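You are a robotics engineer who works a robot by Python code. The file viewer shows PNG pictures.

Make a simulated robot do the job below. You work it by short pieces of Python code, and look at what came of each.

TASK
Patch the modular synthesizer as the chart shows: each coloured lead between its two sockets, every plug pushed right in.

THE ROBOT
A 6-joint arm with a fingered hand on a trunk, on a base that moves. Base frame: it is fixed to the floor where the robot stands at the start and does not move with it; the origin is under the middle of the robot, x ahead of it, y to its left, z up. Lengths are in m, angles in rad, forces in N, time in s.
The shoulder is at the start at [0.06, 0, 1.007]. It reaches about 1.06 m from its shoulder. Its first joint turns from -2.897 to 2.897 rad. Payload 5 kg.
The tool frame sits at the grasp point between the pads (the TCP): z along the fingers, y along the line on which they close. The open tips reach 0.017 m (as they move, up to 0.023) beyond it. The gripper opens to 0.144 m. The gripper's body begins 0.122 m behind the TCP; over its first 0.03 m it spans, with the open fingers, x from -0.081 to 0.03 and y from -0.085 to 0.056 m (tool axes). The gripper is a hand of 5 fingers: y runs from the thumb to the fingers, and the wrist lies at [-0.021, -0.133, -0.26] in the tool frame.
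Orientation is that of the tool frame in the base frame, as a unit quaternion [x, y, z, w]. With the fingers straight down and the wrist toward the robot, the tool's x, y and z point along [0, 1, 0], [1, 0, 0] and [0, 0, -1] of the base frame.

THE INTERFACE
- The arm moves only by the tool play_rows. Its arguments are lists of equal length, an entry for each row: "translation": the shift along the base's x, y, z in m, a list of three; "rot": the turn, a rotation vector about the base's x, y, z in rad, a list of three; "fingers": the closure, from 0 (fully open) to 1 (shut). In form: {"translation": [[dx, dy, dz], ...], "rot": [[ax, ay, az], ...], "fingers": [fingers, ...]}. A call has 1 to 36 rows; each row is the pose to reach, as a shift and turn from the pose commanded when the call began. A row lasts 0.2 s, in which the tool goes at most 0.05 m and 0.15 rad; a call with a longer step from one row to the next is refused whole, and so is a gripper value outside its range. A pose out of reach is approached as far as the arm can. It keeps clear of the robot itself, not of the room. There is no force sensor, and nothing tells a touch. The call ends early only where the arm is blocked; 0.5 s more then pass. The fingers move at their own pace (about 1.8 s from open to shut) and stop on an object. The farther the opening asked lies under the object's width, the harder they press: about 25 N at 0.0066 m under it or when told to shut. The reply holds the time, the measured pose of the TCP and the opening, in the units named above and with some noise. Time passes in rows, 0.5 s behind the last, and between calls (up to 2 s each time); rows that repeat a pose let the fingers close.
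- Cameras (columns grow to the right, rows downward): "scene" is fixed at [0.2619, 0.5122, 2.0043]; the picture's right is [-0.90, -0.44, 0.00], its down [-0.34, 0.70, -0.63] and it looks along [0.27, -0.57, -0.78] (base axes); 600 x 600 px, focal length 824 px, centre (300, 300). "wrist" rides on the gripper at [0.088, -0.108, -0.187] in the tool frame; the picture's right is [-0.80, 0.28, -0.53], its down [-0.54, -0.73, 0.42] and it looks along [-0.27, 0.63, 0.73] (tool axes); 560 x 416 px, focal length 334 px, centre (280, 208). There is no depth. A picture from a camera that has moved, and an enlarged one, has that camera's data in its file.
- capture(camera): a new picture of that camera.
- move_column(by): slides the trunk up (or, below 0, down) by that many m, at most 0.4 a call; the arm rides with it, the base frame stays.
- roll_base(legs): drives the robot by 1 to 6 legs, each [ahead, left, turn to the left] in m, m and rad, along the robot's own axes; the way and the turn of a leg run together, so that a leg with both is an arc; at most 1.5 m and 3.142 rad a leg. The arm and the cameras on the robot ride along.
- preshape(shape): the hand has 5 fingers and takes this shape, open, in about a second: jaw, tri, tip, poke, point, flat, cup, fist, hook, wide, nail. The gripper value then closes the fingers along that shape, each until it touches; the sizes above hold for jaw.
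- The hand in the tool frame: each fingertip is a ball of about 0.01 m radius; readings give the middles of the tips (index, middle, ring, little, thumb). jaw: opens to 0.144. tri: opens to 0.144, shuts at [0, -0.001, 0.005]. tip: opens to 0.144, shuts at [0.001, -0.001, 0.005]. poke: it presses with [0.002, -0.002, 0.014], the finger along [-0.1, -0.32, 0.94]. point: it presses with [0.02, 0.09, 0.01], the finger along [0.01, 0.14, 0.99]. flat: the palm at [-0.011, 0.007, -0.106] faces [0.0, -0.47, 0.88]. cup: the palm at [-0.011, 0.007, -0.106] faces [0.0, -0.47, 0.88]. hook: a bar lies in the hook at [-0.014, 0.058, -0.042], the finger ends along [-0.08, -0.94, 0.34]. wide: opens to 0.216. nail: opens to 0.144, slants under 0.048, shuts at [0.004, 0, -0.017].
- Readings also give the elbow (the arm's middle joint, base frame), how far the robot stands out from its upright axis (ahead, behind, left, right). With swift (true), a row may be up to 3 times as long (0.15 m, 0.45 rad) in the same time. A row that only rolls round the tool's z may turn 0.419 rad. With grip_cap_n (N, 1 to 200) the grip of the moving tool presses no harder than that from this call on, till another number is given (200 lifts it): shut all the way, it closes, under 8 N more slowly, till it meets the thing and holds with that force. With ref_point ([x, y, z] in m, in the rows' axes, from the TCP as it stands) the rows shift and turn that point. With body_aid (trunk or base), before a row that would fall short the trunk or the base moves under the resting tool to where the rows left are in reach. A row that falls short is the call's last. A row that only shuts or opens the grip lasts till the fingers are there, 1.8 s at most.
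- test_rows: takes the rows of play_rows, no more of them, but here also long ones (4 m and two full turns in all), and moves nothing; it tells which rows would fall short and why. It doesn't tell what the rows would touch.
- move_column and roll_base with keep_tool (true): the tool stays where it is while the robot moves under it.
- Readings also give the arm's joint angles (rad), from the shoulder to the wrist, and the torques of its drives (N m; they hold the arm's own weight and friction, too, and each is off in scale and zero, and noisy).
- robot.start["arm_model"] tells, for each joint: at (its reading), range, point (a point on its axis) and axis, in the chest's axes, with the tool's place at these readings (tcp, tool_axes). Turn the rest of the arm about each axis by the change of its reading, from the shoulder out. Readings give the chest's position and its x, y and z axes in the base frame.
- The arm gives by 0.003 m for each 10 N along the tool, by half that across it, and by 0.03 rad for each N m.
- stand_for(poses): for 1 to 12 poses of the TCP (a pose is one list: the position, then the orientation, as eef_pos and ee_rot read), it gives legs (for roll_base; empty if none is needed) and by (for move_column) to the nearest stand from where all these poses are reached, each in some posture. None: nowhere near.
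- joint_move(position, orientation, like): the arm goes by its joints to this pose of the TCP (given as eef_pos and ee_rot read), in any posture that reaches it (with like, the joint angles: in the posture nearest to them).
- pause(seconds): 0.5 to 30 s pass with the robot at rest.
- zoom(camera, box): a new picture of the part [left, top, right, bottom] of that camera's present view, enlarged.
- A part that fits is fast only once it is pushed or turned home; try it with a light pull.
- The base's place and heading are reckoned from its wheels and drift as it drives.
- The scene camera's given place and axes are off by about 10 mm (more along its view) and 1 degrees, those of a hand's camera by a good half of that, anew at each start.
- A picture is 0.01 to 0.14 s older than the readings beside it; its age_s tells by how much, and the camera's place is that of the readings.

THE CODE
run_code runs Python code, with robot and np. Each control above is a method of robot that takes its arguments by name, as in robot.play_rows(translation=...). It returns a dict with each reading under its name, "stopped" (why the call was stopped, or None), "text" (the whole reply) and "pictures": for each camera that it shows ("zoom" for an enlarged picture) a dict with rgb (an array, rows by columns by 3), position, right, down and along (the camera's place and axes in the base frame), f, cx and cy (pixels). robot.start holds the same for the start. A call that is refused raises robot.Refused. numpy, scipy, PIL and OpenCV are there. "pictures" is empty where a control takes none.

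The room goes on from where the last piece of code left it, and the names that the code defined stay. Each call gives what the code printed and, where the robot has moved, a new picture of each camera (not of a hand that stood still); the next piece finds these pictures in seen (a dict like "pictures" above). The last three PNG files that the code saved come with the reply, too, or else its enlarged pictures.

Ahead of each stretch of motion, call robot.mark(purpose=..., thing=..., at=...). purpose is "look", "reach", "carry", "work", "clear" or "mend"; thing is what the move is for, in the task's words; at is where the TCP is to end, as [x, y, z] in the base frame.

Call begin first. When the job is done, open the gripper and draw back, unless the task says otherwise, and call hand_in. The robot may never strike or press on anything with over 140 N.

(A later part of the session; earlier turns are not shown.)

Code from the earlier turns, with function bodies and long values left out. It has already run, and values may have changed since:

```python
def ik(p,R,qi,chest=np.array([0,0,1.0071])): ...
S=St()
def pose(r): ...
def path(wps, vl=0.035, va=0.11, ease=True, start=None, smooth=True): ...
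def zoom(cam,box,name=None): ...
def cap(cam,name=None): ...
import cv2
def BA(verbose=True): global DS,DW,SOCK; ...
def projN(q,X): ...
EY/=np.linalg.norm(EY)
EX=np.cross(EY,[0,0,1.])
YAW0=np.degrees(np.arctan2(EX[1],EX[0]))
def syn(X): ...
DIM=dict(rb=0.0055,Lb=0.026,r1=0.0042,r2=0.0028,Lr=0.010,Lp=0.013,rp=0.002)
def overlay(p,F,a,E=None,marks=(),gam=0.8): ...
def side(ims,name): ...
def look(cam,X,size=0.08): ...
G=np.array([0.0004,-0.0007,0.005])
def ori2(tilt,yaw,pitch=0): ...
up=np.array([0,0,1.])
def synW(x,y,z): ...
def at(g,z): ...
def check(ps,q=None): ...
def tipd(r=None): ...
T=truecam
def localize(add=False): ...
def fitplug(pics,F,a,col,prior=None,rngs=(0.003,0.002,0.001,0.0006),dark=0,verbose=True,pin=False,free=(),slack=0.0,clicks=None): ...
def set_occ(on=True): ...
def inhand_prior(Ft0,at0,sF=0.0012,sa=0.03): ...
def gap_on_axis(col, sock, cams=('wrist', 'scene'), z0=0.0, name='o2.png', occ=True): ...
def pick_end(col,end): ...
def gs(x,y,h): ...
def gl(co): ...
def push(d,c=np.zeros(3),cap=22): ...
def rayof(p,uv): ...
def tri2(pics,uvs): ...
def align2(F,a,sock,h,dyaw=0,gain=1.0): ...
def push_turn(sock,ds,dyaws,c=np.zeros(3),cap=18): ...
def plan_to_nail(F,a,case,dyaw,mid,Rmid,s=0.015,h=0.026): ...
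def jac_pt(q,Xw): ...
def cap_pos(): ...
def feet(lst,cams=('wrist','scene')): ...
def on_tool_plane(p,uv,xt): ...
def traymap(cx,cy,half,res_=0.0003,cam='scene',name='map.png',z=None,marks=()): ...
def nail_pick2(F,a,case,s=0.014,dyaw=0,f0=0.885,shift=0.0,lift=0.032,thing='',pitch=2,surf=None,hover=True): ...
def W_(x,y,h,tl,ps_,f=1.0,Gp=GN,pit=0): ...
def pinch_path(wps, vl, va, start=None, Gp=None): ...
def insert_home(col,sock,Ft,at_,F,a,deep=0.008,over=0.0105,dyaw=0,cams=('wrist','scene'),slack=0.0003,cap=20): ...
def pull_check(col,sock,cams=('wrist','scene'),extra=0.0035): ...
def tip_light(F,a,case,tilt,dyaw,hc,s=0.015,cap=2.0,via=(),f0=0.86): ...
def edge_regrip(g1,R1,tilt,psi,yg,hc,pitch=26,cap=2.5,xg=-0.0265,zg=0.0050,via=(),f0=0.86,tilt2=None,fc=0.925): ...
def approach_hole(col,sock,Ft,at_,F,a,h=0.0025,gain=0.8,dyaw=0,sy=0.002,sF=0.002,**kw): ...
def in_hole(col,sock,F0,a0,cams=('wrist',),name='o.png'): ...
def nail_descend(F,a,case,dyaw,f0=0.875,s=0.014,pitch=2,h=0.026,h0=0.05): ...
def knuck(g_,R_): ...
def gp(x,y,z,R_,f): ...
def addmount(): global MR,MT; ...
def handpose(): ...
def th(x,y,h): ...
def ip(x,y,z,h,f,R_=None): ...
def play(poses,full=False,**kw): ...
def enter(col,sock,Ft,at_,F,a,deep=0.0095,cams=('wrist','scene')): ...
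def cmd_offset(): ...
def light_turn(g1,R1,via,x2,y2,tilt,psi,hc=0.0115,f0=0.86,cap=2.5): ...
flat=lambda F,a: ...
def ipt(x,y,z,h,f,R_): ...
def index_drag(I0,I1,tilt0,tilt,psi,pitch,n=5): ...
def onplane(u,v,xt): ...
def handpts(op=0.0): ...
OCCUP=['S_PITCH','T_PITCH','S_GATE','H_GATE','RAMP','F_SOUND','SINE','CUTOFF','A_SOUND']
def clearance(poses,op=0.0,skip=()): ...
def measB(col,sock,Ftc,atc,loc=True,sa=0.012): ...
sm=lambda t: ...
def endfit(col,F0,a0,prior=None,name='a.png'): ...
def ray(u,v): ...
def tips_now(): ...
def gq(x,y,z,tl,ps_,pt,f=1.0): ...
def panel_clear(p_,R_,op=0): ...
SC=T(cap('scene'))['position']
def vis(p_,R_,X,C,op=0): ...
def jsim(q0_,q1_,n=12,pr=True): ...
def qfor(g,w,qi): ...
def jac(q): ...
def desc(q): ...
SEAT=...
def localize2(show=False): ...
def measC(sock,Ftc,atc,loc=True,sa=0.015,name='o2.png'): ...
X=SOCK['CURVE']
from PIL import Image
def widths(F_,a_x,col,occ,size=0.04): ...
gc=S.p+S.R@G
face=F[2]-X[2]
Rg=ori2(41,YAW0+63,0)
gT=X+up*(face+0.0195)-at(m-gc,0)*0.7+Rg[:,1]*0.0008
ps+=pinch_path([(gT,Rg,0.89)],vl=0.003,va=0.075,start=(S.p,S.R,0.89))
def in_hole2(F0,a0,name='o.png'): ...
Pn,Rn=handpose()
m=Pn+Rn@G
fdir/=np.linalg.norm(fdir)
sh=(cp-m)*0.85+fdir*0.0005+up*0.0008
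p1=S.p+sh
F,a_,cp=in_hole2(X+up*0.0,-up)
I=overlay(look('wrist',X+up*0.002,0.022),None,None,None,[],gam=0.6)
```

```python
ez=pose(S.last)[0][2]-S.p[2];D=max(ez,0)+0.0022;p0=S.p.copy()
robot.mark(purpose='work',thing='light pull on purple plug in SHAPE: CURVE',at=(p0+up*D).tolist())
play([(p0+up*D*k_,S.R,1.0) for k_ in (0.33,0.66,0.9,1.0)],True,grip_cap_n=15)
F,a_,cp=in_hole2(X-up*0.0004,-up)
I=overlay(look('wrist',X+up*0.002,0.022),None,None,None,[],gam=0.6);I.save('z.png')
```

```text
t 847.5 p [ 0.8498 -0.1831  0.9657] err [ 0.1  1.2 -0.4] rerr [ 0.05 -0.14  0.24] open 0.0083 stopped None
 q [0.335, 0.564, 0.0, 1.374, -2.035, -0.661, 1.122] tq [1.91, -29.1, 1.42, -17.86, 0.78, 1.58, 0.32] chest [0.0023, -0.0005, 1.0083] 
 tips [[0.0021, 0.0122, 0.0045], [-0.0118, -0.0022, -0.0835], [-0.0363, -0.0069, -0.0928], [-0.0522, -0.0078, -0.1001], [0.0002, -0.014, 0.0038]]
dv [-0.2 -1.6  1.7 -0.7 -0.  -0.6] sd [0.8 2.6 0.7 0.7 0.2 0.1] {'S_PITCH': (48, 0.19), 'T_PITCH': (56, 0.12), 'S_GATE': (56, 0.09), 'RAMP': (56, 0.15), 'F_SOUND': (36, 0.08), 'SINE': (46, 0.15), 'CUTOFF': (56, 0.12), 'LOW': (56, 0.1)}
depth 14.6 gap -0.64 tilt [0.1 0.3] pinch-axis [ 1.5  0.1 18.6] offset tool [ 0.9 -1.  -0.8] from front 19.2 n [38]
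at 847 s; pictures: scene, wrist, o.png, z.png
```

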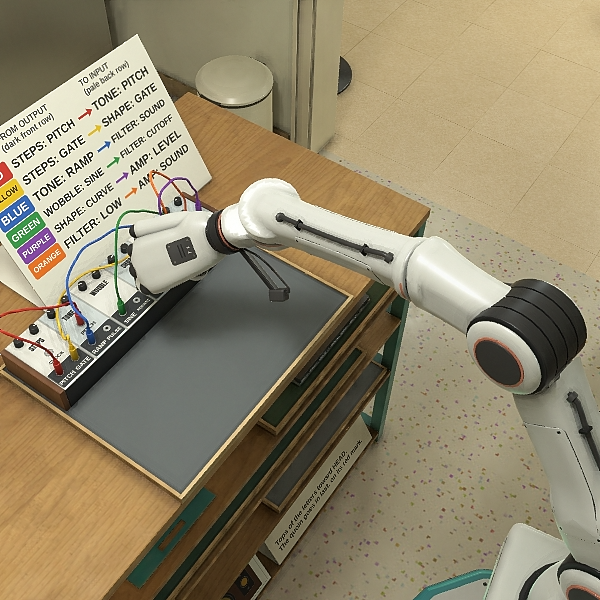

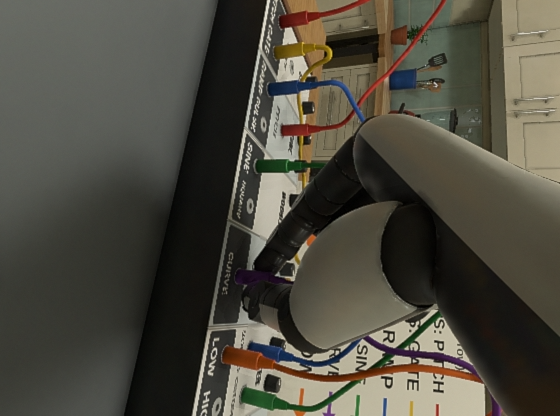

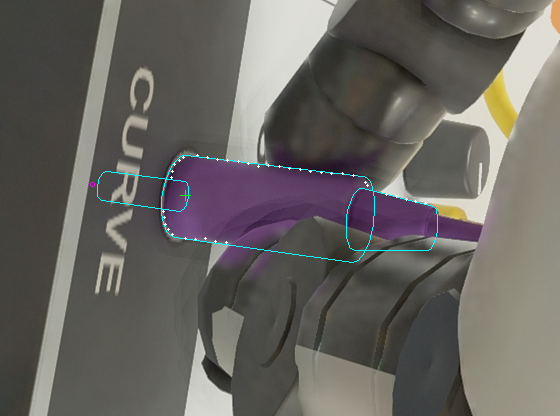

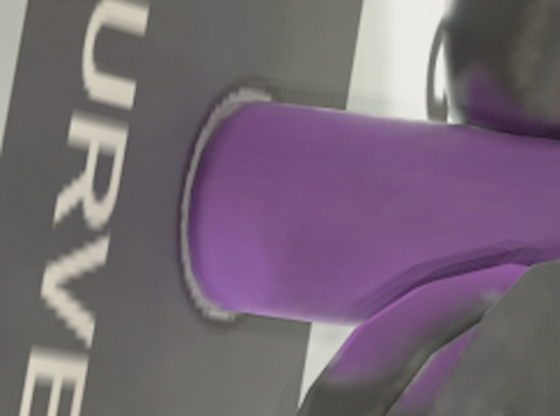

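```python
g0=S.p+S.R@G;R0_=S.R.copy()
ps=[(S.p-up*0.0012,R0_,0.86)]
st=(ps[0][0],R0_,0.86)
w1_=(g0-fdir*0.024+up*0.012,R0_,0.86)
w2_=(g0-fdir*0.062+up*0.030,R0_,0.84)
ps+=pinch_path([w1_],vl=0.009,va=0.08,start=st)[:-1]
Re=ori2(40,YAW0+75,0)
ps+=[(g_-R_@G,R_,f_) for g_,R_,f_ in path([w2_,(synW(-0.125,-0.245,0.085),ori2(41,YAW0+69,0),0.45),(synW(-0.175,-0.31,0.12),Re,0.0)],vl=0.02,va=0.08,start=(ps[-1][0]+R0_@G,R0_,0.86))]
ps+=[ps[-1]]
check(ps)
for p,R,f in ps: print((syn(p+R@G)*1000).round(),round(f,2),clearance([(p,R,f)],op=(1-f)*72-4),end='; ')
print();print([vis(ps[-1][0],ps[-1][1],SOCK[k],SC,70) for k in list(SEAT)+['CURVE']])
robot.mark(purpose='clear',thing='purple plug in SHAPE: CURVE',at=ps[-1][0].tolist())
play(ps,True,grip_cap_n=200)
```

```text
rows 21 ikerr 0.0 max step [0.04 0.05 0.   0.05 0.03 0.07 0.03] min|q6| 0.62 end [ 0.63  0.19  0.    1.64 -1.85 -1.22  1.04]
[   2. -229.   19.] 0.86 {'H_GATE': 19, 'LOW': 19}; [  -0. -228.   20.] 0.86 {}; [  -4. -226.   22.] 0.86 {}; [  -9. -223.   25.] 0.86 {}; [ -14. -221.   28.] 0.86 {}; [ -18. -219.   31.] 0.86 {}; [ -23. -214.   34.] 0.86 {}; [ -35. -206.   40.] 0.85 {}; [ -49. -201.   48.] 0.84 {}; [ -64. -203.   55.] 0.79 {}; [ -79. -210.   62.] 0.71 {}; [ -94. -220.   69.] 0.63 {}; [-108. -231.   76.] 0.55 {}; [-122. -242.   83.] 0.47 {}; [-134. -253.   90.] 0.38 {}; [-145. -265.   98.] 0.29 {}; [-156. -279.  105.] 0.19 {}; [-165. -293.  112.] 0.1 {}; [-172. -305.  117.] 0.03 {}; [-175. -310.  120.] 0.0 {}; [-175. -310.  120.] 0.0 {}; 
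[271, 216, 243, 122, 212, 97, 157, 87, 68, 84, 78, 96]
t 852.1 p [ 0.6618 -0.2404  1.0657] err [-1.1 -0.8 -0.5] rerr [0.13 0.22 0.18] open 0.1297 stopped None
 q [0.635, 0.187, 0.0, 1.648, -1.854, -1.22, 1.04] tq [0.68, -21.13, 1.54, -17.59, 1.64, 1.33, 0.35] chest [0.0016, -0.0008, 1.0084] 
 tips [[-0.0007, 0.0733, 0.0058], [-0.012, -0.0053, -0.0672], [-0.0352, -0.0101, -0.0791], [-0.0525, -0.0112, -0.0883], [0.0004, -0.0746, 0.0046]]
at 853 s; pictures: scene, wrist
```

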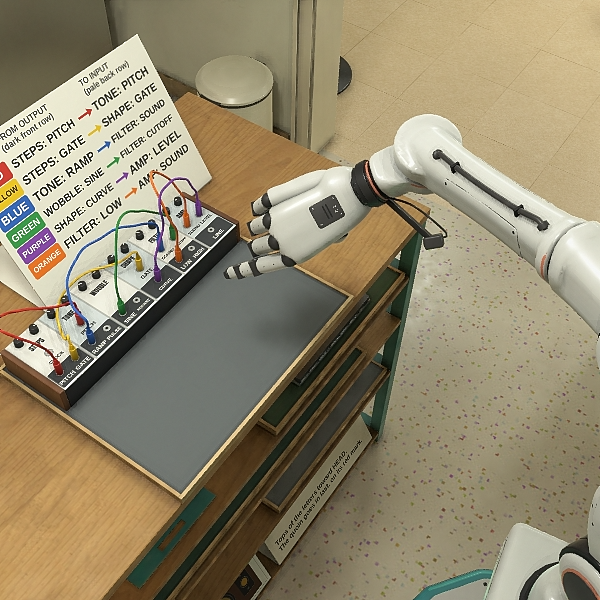

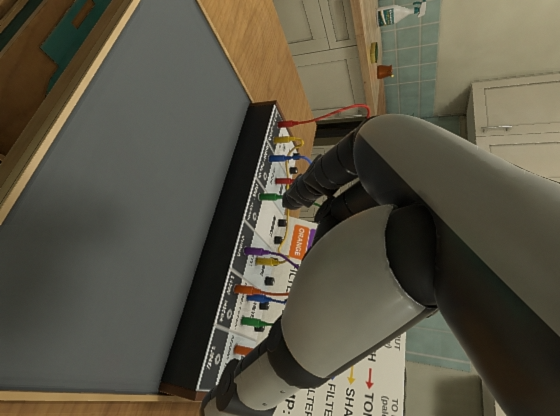

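```python
SEAT['CURVE']='purple'
ims=[]
for sk,col in SEAT.items():
    gap_on_axis(col,sk,cams=('scene',),occ=False,name='tmp.png',z0=-0.0005)
    ims.append(overlay(look('scene',SOCK[sk]+up*0.006,0.036),None,None,None,[],gam=0.75).resize((280,280)))
M=Image.new('RGB',(280*6,560))
for i,I in enumerate(ims): M.paste(I,(280*(i%6),280*(i//6)))
M.save('all.png')
zl=zoom('scene',[0,200,180,400]);zr=zoom('scene',[90,150,250,310])
side([Image.fromarray(zl['rgb']),Image.fromarray(zr['rgb'])],'pan.png')
s0=robot.start['pictures']['scene']['rgb'];s1=cap('scene')['rgb']
side([Image.fromarray(s0[20:420,0:280]).resize((700,1000),Image.LANCZOS),Image.fromarray(s1[20:420,0:280]).resize((700,1000),Image.LANCZOS)],'cmp.png')
```

```text
red S_PITCH gap mm -1.09 tilt [ 0.7 -0.6] n [54]
red T_PITCH gap mm -0.7 tilt [ 0.4 -0.3] n [41]
yellow S_GATE gap mm -1.07 tilt [ 0.7 -0.6] n [54]
yellow H_GATE gap mm -0.3 tilt [ 0.9 -0.3] n [56]
blue RAMP gap mm -0.86 tilt [ 0.6 -0.4] n [54]
blue F_SOUND gap mm -0.77 tilt [ 0.2 -0.1] n [41]
green SINE gap mm 0.33 tilt [ 0.7 -0.4] n [55]
green CUTOFF gap mm -0.2 tilt [ 0.5 -0.2] n [34]
orange LOW gap mm -0.94 tilt [ 0.7 -0.6] n [56]
orange A_SOUND gap mm -0.58 tilt [ 0.4 -0.1] n [56]
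purple LEVEL gap mm -0.77 tilt [ 0.7 -0.4] n [56]
purple CURVE gap mm -1.01 tilt [ 0.9 -0.1] n [56]
at 899 s; pictures: all.png, pan.png, cmp.png
```

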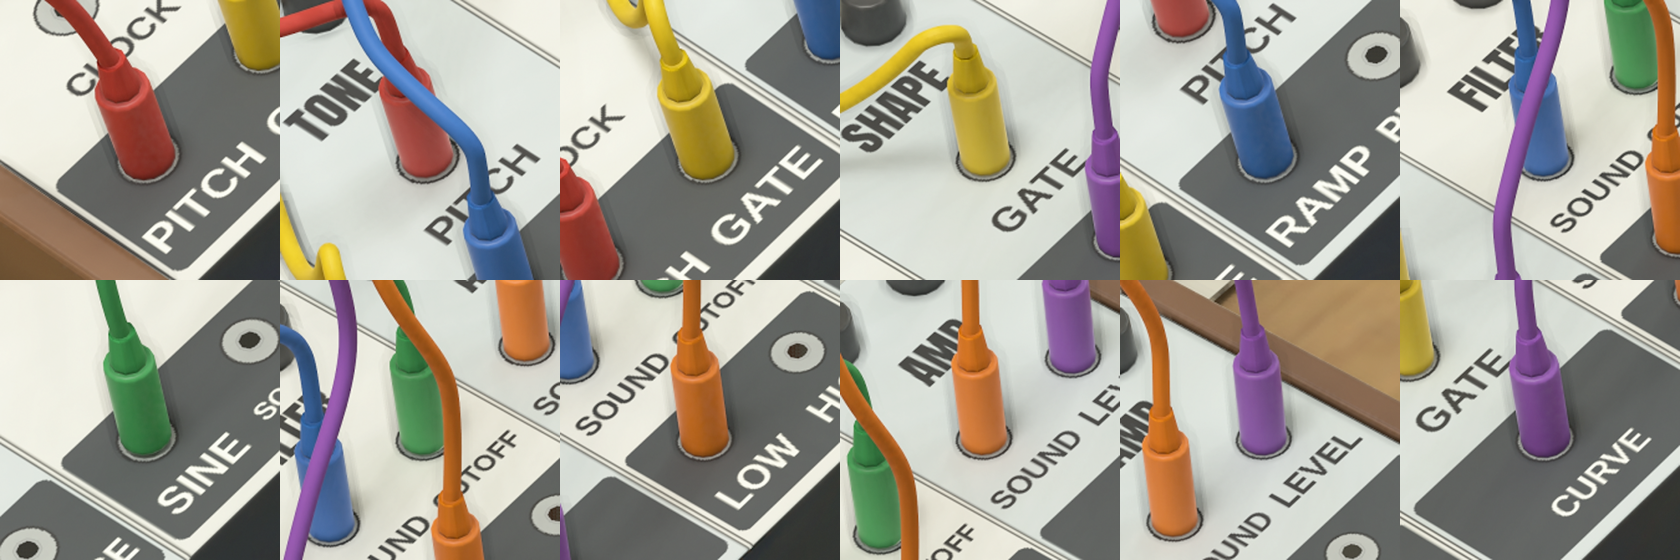

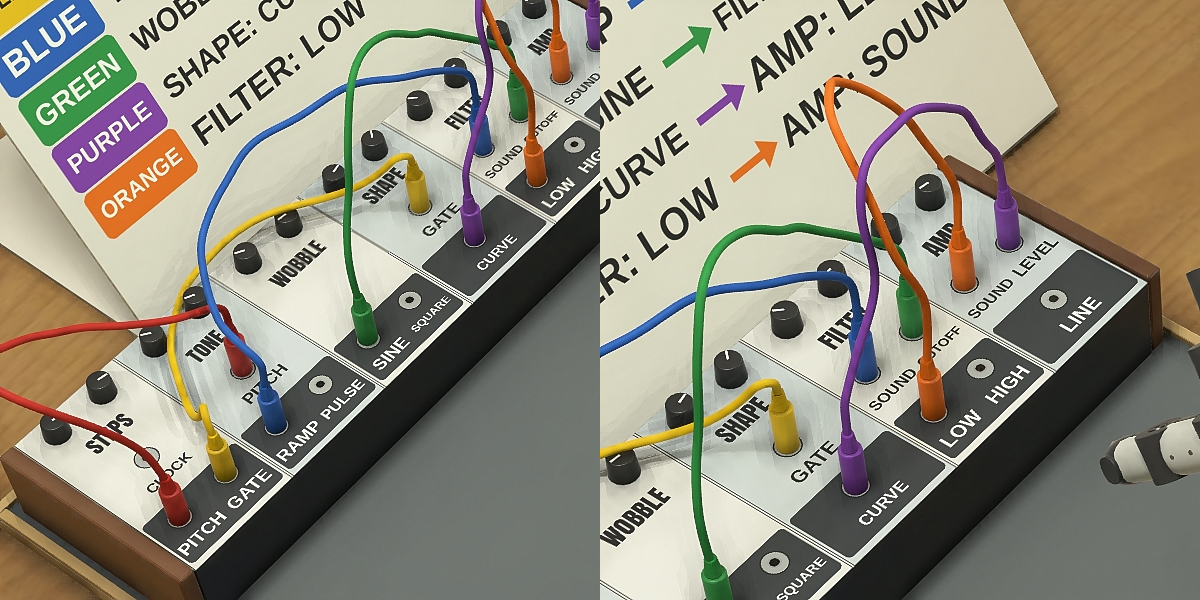

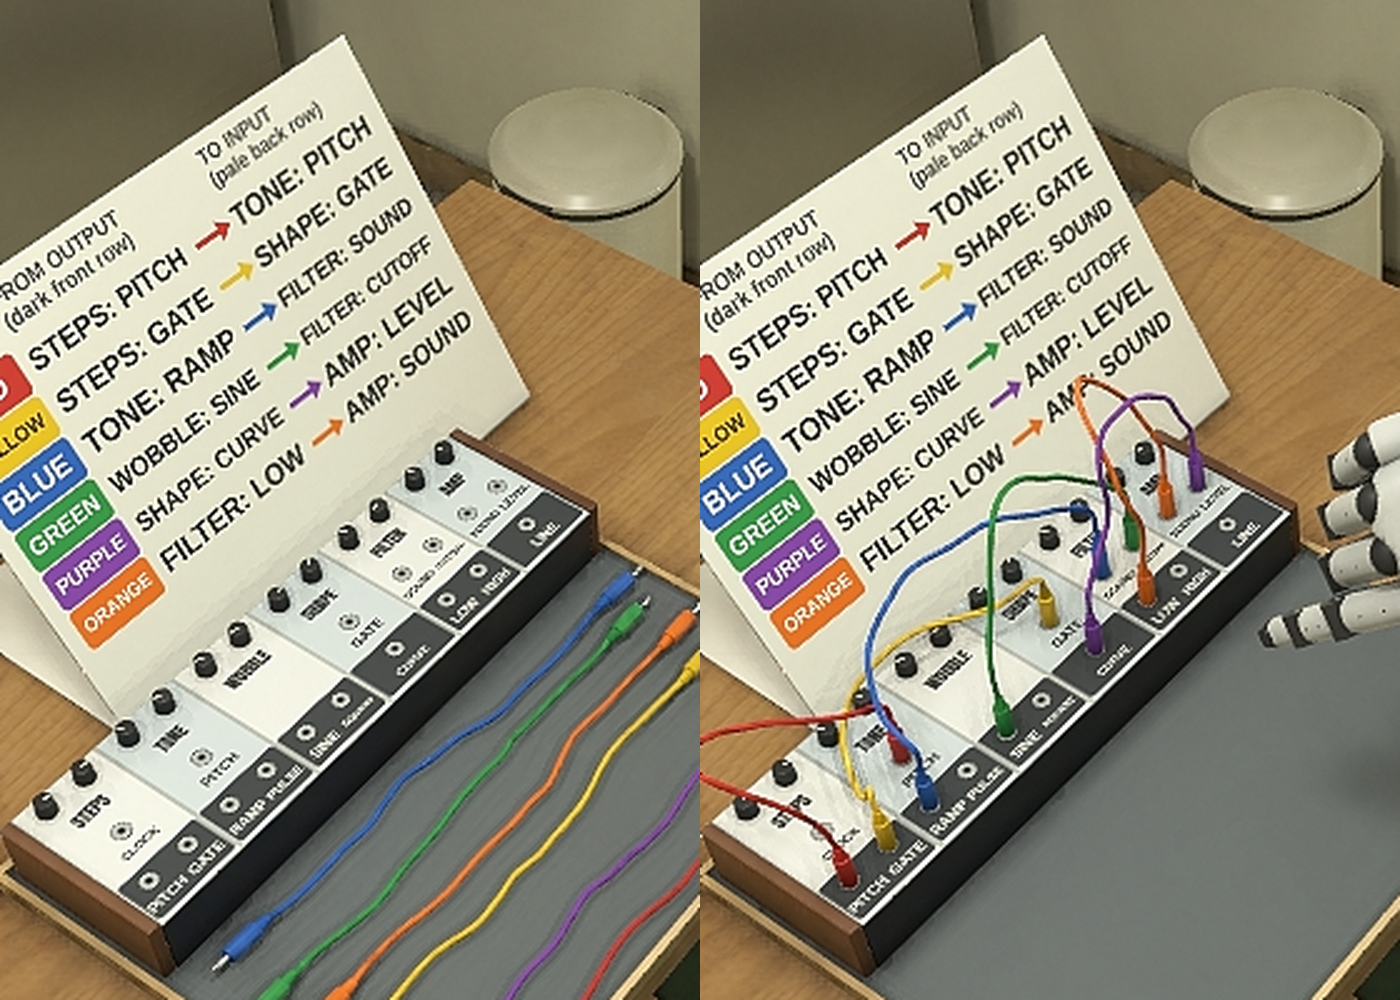

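```python
print(S.last['clock'])
localize()
rows_=[]
for cam_ in ('wrist','scene'):
    ims=[]
    for sk in ('RAMP','SINE','CURVE','LOW','H_GATE','CUTOFF'):
        col=SEAT[sk];Xk=SOCK[sk];vals=[]
        for _ in range(3):
            p=look(cam_,Xk+up*0.014,0.048)
            Ff,aa,E=fitplug([p],Xk-up*0.0005,-up,col,prior=lambda F,a:np.r_[(F-Xk)[:2]/0.0002,a[:2]/0.02],rngs=(0.002,0.001,0.0006),verbose=False)
            vals.append(round((Ff-Xk)[2]*1000,2))
        print(cam_,sk,vals)
        I=overlay(p,Xk-up*0.0006,-up,E[0],[],gam=0.7)
        ims.append((I.crop((72,0,488,416)) if cam_=='wrist' else I).resize((420,420)))
    rows_.append(ims)
M=Image.new('RGB',(420*4,840))
for j,ims in enumerate(rows_):
    for i,I in enumerate(ims[:4]): M.paste(I,(420*i,420*j))
M.save('all.png')
M=Image.new('RGB',(400*4,800))
for j,cam_ in enumerate(('wrist','scene')):
    for i,sk in enumerate(('RAMP','SINE','CURVE','CUTOFF')):
        I=overlay(look(cam_,SOCK[sk]+up*0.001,0.018),None,None,None,[],gam=0.65)
        M.paste((I.crop((72,0,488,416)) if cam_=='wrist' else I).resize((400,400)),(400*i,400*j))
M.save('feet.png')
```

```text
852.1
sockets seen ['CLOCK', 'PULSE', 'SQUARE', 'LINE', 'HIGH']
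dv mrad/mm [ 1.3 -0.1  1.3 -0.1 -0.6  0.4] rms 0.18
wrist RAMP [np.float64(-0.35), np.float64(-0.38), np.float64(-0.29)]
wrist SINE [np.float64(0.55), np.float64(0.71), np.float64(0.71)]
wrist CURVE [np.float64(-0.42), np.float64(-0.7), np.float64(-0.43)]
wrist LOW [np.float64(-0.13), np.float64(-0.63), np.float64(-0.13)]
wrist H_GATE [np.float64(-0.24), np.float64(0.15), np.float64(-0.24)]
wrist CUTOFF [np.float64(0.51), np.float64(-0.15), np.float64(-0.14)]
scene RAMP [np.float64(-0.87), np.float64(-0.88), np.float64(-0.88)]
scene SINE [np.float64(0.37), np.float64(0.36), np.float64(0.35)]
scene CURVE [np.float64(-1.0), np.float64(-1.0), np.float64(-1.0)]
scene LOW [np.float64(-0.92), np.float64(-0.92), np.float64(-0.93)]
scene H_GATE [np.float64(-0.32), np.float64(-0.32), np.float64(-0.32)]
scene CUTOFF [np.float64(-0.17), np.float64(-0.18), np.float64(-0.17)]
at 981 s; pictures: all.png, feet.png
```

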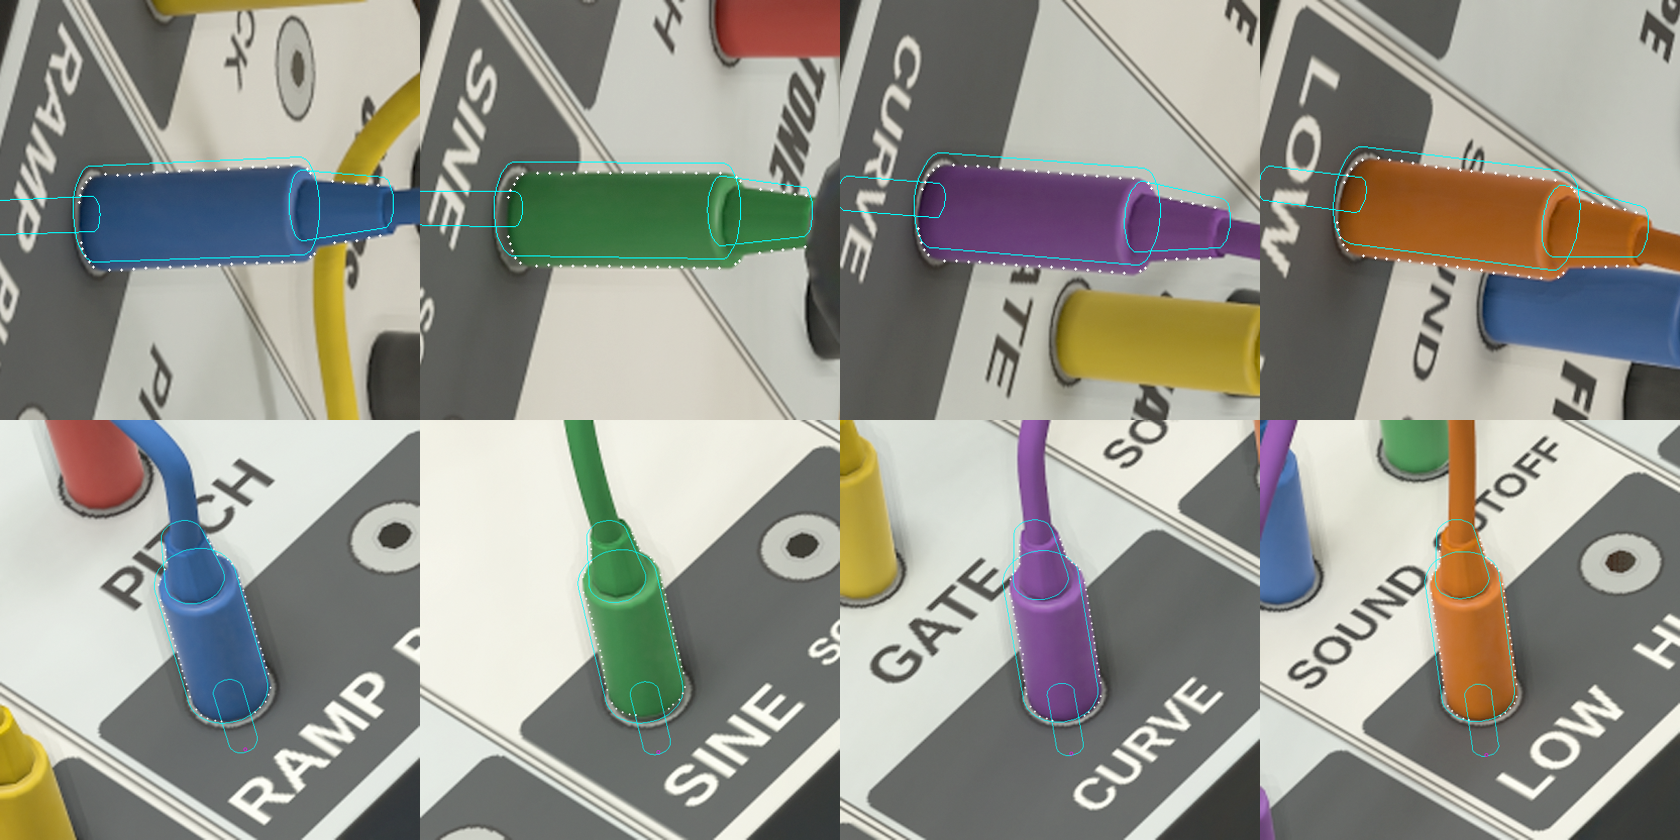

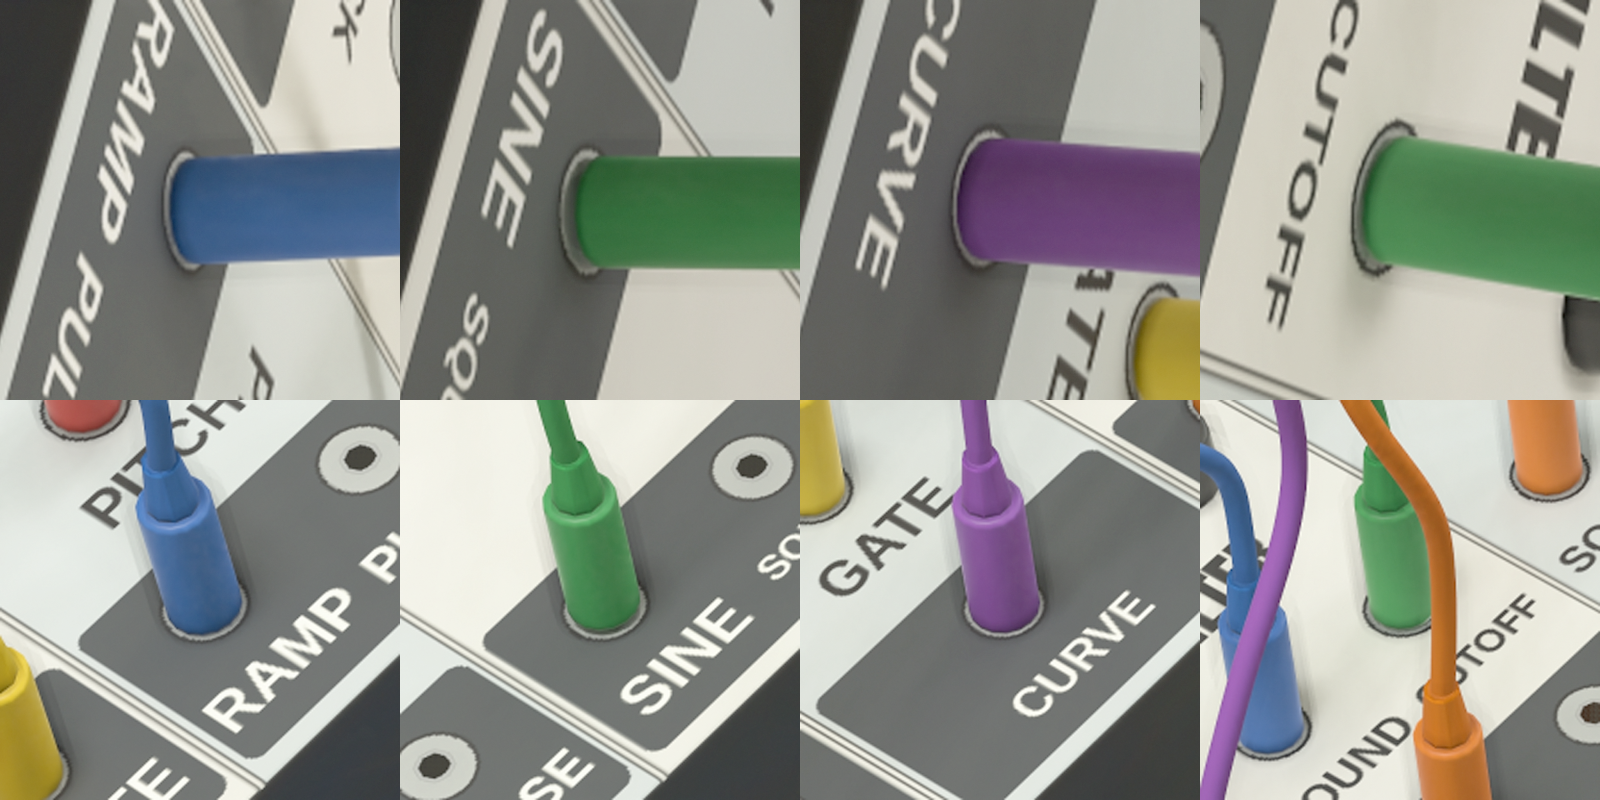

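```python
def strip(cam_,sk,n=3):
    Xk=SOCK[sk];out=[]
    for _ in range(n):
        p=look(cam_,Xk+up*0.016,0.05);q=T(p)
        e=at(q['position']-Xk,0);e/=np.linalg.norm(e);nn=np.cross(up,e)
        hs=np.arange(0.042,-0.006,-0.00005);ws=np.arange(-0.009,0.009,0.00005)
        P=Xk+e*DIM['rb']+hs[:,None,None]*up+ws[None,:,None]*nn
        uv=projN(q,P.reshape(-1,3)).reshape(len(hs),len(ws),2).astype(np.float32)-0.5
        out.append(cv2.remap(q['rgb'],uv[...,0],uv[...,1],cv2.INTER_CUBIC).astype(float))
    return np.mean(out,0)
from PIL import ImageDraw
for cam_,lst in (('scene',['S_PITCH','S_GATE','RAMP','SINE','CURVE','LOW','T_PITCH','H_GATE','F_SOUND','CUTOFF','A_SOUND','LEVEL']),('wrist',['S_PITCH','S_GATE','RAMP','SINE','CURVE','LOW','T_PITCH','H_GATE','F_SOUND','CUTOFF','A_SOUND'])):
    A=np.concatenate([strip(cam_,sk,1)[:,110:270] for sk in lst],1)
    I=Image.fromarray((255*(A/255).clip(0,1)**0.7).astype(np.uint8));d=ImageDraw.Draw(I)
    for h in (0,26): d.line([(0,(42-h)*20),(I.width,(42-h)*20)],fill=(0,255,255))
    for i,sk in enumerate(lst): d.text((i*160+4,4),sk,fill=(0,0,0))
    I.save('strip_%s.png'%cam_)
```

```text
at 1013 s; pictures: strip_scene.png, strip_wrist.png
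```

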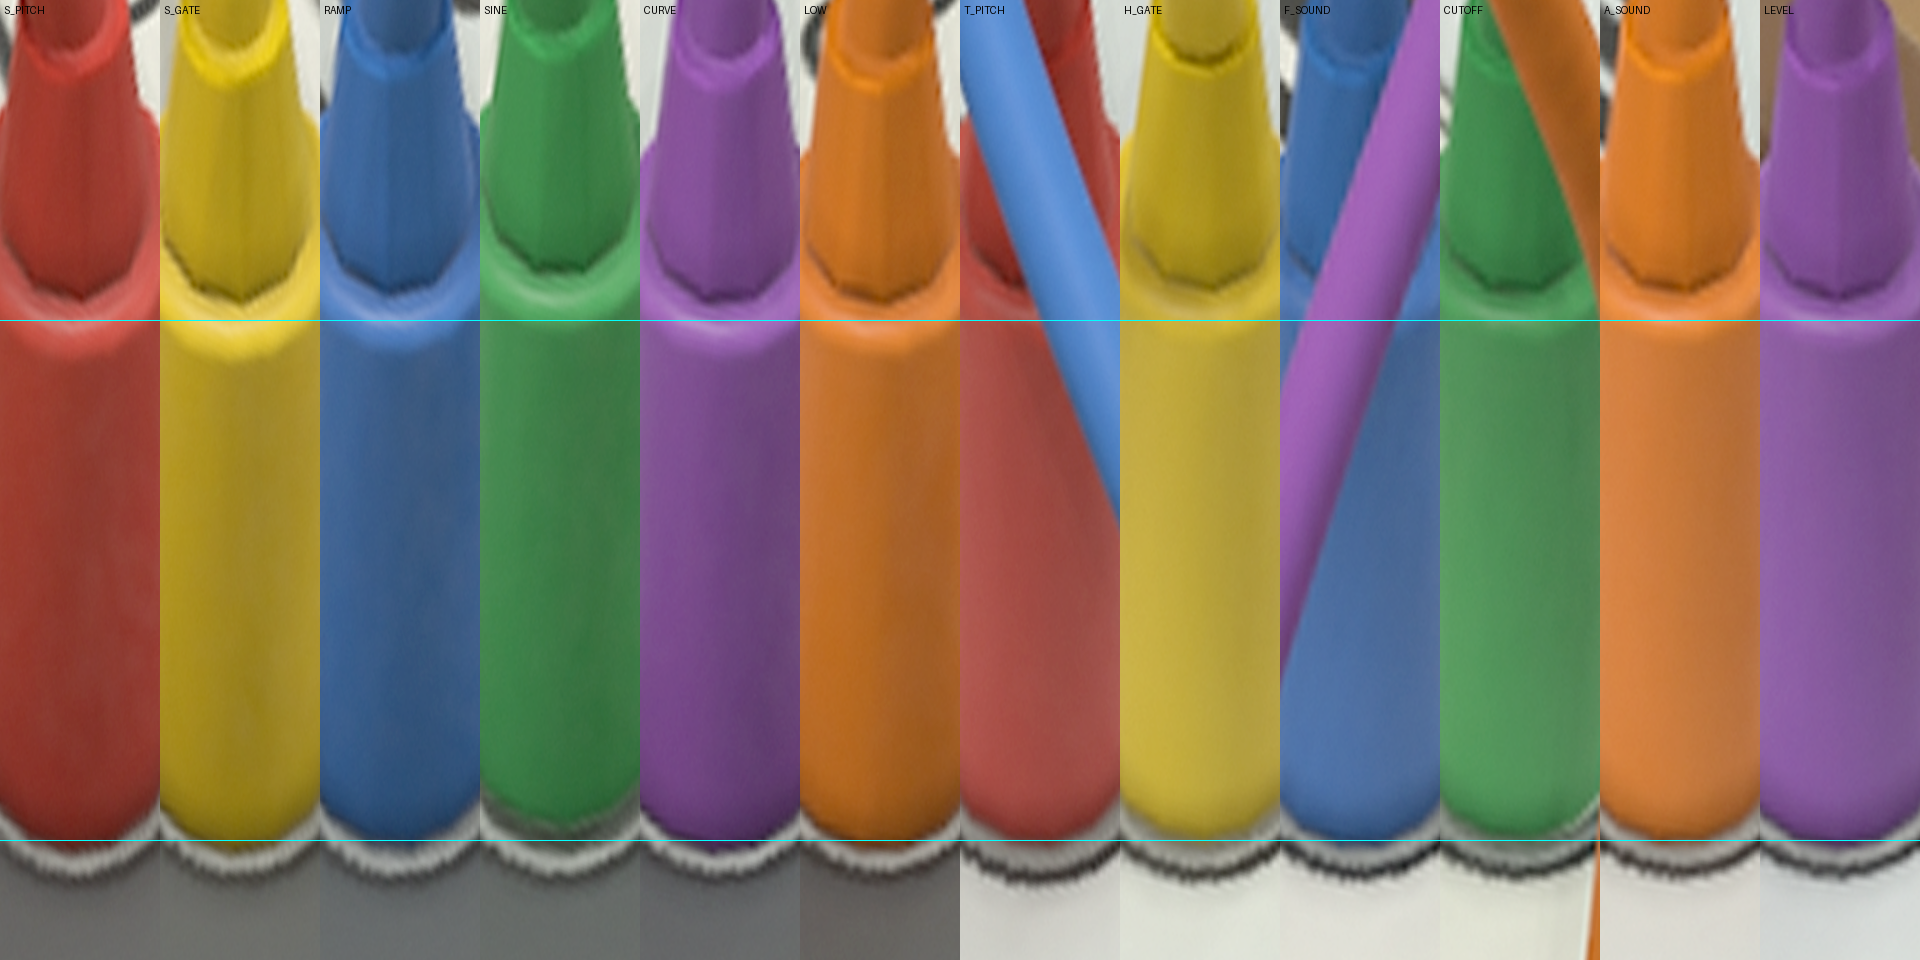

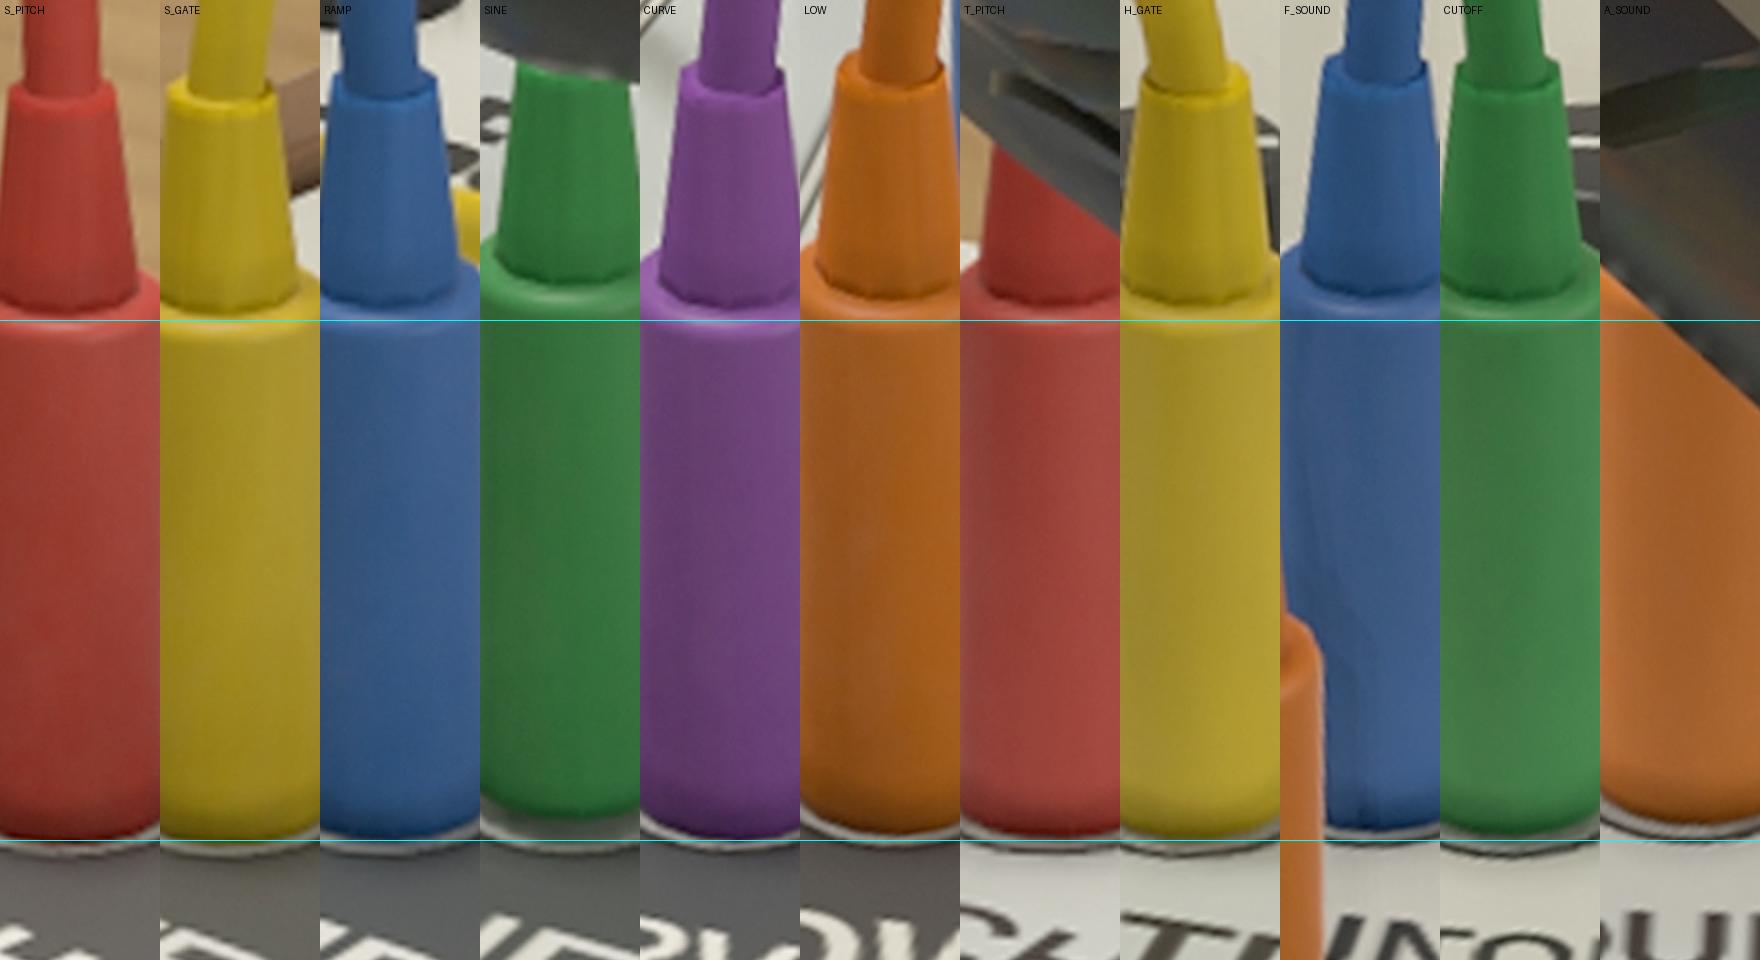

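```python
if 'CURVE' not in OCCUP: OCCUP.append('CURVE')
X=SOCK['SINE']
for tl,psi in ((41,63),(45,70),(48,75),(48,80),(52,80),(45,90)):
    p_,R_,_=gq(0,-0.14,0.019,tl,psi,0);q,e=ik(p_,R_,np.array([0.33,0.56,0,1.36,-2.06,-0.67,1.16]))
    print(tl,psi,q.round(2),round(e,4),clearance([(p_,R_,1)],op=8,skip=('SINE',)),panel_clear(p_,R_,8))
Rg=ori2(47,YAW0+77,0);fdir=at(Rg[:,2],0);fdir/=np.linalg.norm(fdir)
gT=X+up*0.0205-EY*0.0008+fdir*0.0003
ps=pinch_path([(gT-fdir*0.075+up*0.045,Rg,0.80),(gT-fdir*0.028+up*0.013,Rg,0.86)],vl=0.026,va=0.08)[:-2]
ps+=[(g_-R_@G,R_,f_) for g_,R_,f_ in path([(gT,Rg,0.87)],vl=0.011,va=0.08,start=(ps[-1][0]+ps[-1][1]@G,ps[-1][1],ps[-1][2]))]
check(ps)
for p,R,f in ps: print((syn(p+R@G)*1000).round(),round(f,2),clearance([(p,R,f)],op=(1-f)*72-4),end='; ')
```

```text
41 63 [ 0.19  0.53  0.    1.42 -2.15 -0.53  1.24] 0.0 {'RAMP': 10} (20, 58)
45 70 [ 0.22  0.53  0.    1.45 -1.92 -0.59  0.92] 0.0 {'RAMP': 13} (19, 58)
48 75 [ 0.25  0.53  0.    1.47 -1.78 -0.66  0.73] 0.0 {'RAMP': 17} (18, 58)
48 80 [ 0.28  0.56  0.    1.43 -1.76 -0.78  0.72] 0.0 {} (18, 58)
52 80 [ 0.28  0.54  0.    1.5  -1.63 -0.74  0.53] 0.0 {} (17, 58)
45 90 [ 0.32  0.66  0.    1.25 -1.79 -1.07  0.85] 0.0 {} (19, 58)
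rows 19 ikerr 0.0 max step [0.07 0.06 0.   0.06 0.02 0.08 0.04] min|q6| 0.71 end [ 0.26  0.55  0.    1.44 -1.8  -0.73  0.78]
[-173. -296.  120.] 0.03 {}; [-169. -268.  119.] 0.1 {}; [-161. -234.  116.] 0.19 {}; [-152. -205.  111.] 0.28 {}; [-141. -181.  105.] 0.37 {}; [-129. -161.   98.] 0.46 {}; [-116. -146.   90.] 0.55 {}; [-101. -134.   82.] 0.64 {}; [ -86. -127.   73.] 0.73 {}; [ -69. -124.   63.] 0.81 {}; [ -50. -126.   50.] 0.83 {}; [ -47. -127.   49.] 0.83 {}; [ -41. -129.   45.] 0.84 {}; [ -33. -131.   40.] 0.84 {}; [ -25. -133.   35.] 0.85 {'SINE': 17}; [ -17. -136.   31.] 0.86 {'SINE': 11}; [  -9. -138.   26.] 0.86 {'SINE': 5}; [  -2. -140.   22.] 0.87 {'SINE': 2}; [   0. -141.   20.] 0.87 {'SINE': 2};
at 1013 s; pictures: none, as the robot has not moved
```

```python
robot.mark(purpose='mend',thing='green plug in WOBBLE: SINE',at=ps[-1][0].tolist())
play(ps,True,grip_cap_n=14)
def in_hole3(col,sk,F0,a0,name='o.png'):
    Xk=SOCK[sk];c_=SEAT.pop(sk)
    try: localize2()
    finally: SEAT[sk]=c_
    set_occ();Pn,Rn=handpose();m=Pn+Rn@G
    pics=[look('wrist',Xk+up*0.014,0.055)]
    ray=at(Xk-pics[0]['position'],0);ray/=np.linalg.norm(ray)
    def pr(F,a): return np.r_[(F-Xk)[:2]/0.0002,a@ray/0.02]
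    F,a,E=fitplug(pics,F0,a0,col,prior=pr,rngs=(0.003,0.002,0.001,0.0006),verbose=False);set_occ(False)
    d=(F-m)@a;off=F-a*d-m
    print('gap',round((F-Xk)[2]*1000,2),'tilt',np.degrees([a@EX,a@EY]).round(1),'pinch-axis',((syn(m)-syn(Xk))*1000).round(1),'offset tool',(Rn.T@off*1000).round(1),'from front',round(d*1000,1),'n',[len(e) for e in E])
    side([overlay(i,F,a,e_,[Xk],gam=0.6) for i,e_ in zip(pics,E)],name)
    return F,a,F-a*d
F,a_,cp=in_hole3('green','SINE',X+up*0.0006,-up)
```

```text
t 1018.4 p [ 0.8612 -0.0962  0.9666] err [0.7 1.3 0.3] rerr [0.12 0.11 0.04] open 0.0189 stopped None
 q [0.262, 0.543, 0.0, 1.442, -1.803, -0.728, 0.782] tq [1.19, -29.41, 1.34, -17.84, 1.29, 0.95, 0.3] chest [0.0023, -0.0005, 1.0084] 
 tips [[0.0012, 0.0189, 0.0064], [-0.012, -0.0053, -0.0672], [-0.0364, -0.01, -0.078], [-0.0522, -0.0127, -0.0871], [-0.0002, -0.0208, 0.0039]]
dv [ 2.6 -0.1  3.3 -0.3 -1.1  0.3] sd [3.7 1.7 1.9 0.5 1.  0.7] {'S_PITCH': (53, 0.15), 'T_PITCH': (14, 0.14), 'S_GATE': (56, 0.06), 'RAMP': (46, 0.14)}
gap 0.31 tilt [-0.2  0.4] pinch-axis [-1.1  1.3 20.5] offset tool [-1.1 -1.3  1.2] from front 20.2 n [36]
at 1018 s; pictures: scene, wrist, o.png
```

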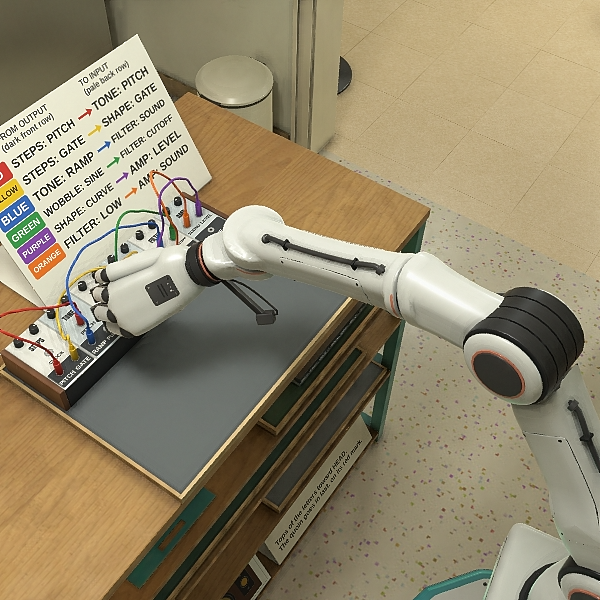

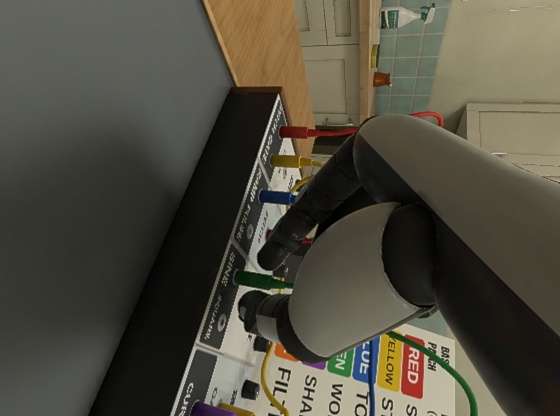

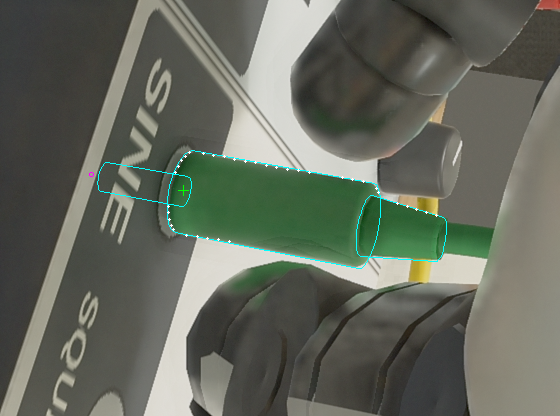

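```python
Pn,Rn=handpose();m=Pn+Rn@G
o=Rn.T@(cp-m);o[1]=(o[1]+0.0009)*0.8
p1=S.p+Rn@o*0.9+fdir*0.0003
robot.mark(purpose='mend',thing='green plug in WOBBLE: SINE',at=(p1-up*0.002).tolist())
play([(p1,S.R,0.90),(p1,S.R,0.93),(p1,S.R,1.0)],True,grip_cap_n=14);td=tipd();print(td)
if 0.0245<td<0.030:
    push(0.0112,c=fdir*0.0002,cap=19);print(tipd())
F,a_,cp=in_hole3('green','SINE',X-up*0.0003,-up)
I=overlay(look('wrist',X+up*0.002,0.022),None,None,None,[],gam=0.6);I.save('z.png')
```

```text
t 1020.1 p [ 0.8622 -0.0969  0.9657] err [ 0.2  1.6 -0.6] rerr [0.07 0.11 0.15] open 0.0112 stopped None
 q [0.262, 0.548, 0.0, 1.438, -1.801, -0.726, 0.78] tq [1.4, -29.1, 1.36, -18.16, 1.19, 0.95, 0.34] chest [0.0023, -0.0004, 1.0084] 
 tips [[0.0011, 0.0103, 0.0057], [-0.0123, -0.004, -0.0777], [-0.0357, -0.0087, -0.0891], [-0.0515, -0.0084, -0.097], [-0.0004, -0.0153, 0.003]]
0.025785654926722336
t 1021.1 p [ 0.8635 -0.0963  0.9642] err [1.3 2.2 9.1] rerr [ 0.07 -0.41 -0.06] open 0.0114 stopped None
 q [0.262, 0.553, 0.0, 1.442, -1.778, -0.719, 0.752] tq [1.55, -19.05, 1.49, -10.36, 0.21, 0.58, 0.61] chest [-0.0004, 0.0006, 1.0085] 
 tips [[0.0032, 0.0107, 0.0054], [-0.0119, -0.003, -0.0823], [-0.0342, -0.0063, -0.0928], [-0.0515, -0.0078, -0.0999], [-0.0009, -0.0141, 0.003]]
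0.025250940576540908
dv [ 1.8  0.3  2.6  0.3 -1.1  0.2] sd [3.3 1.8 2.1 0.5 0.9 0.6] {'S_PITCH': (56, 0.12), 'T_PITCH': (8, 0.11), 'S_GATE': (56, 0.09), 'RAMP': (43, 0.07)}
gap -0.73 tilt [-0.  -0.3] pinch-axis [ 0.9  1.3 17.5] offset tool [ 0.3 -1.6 -0.4] from front 18.2 n [34]
at 1021 s; pictures: scene, wrist, o.png, z.png
```

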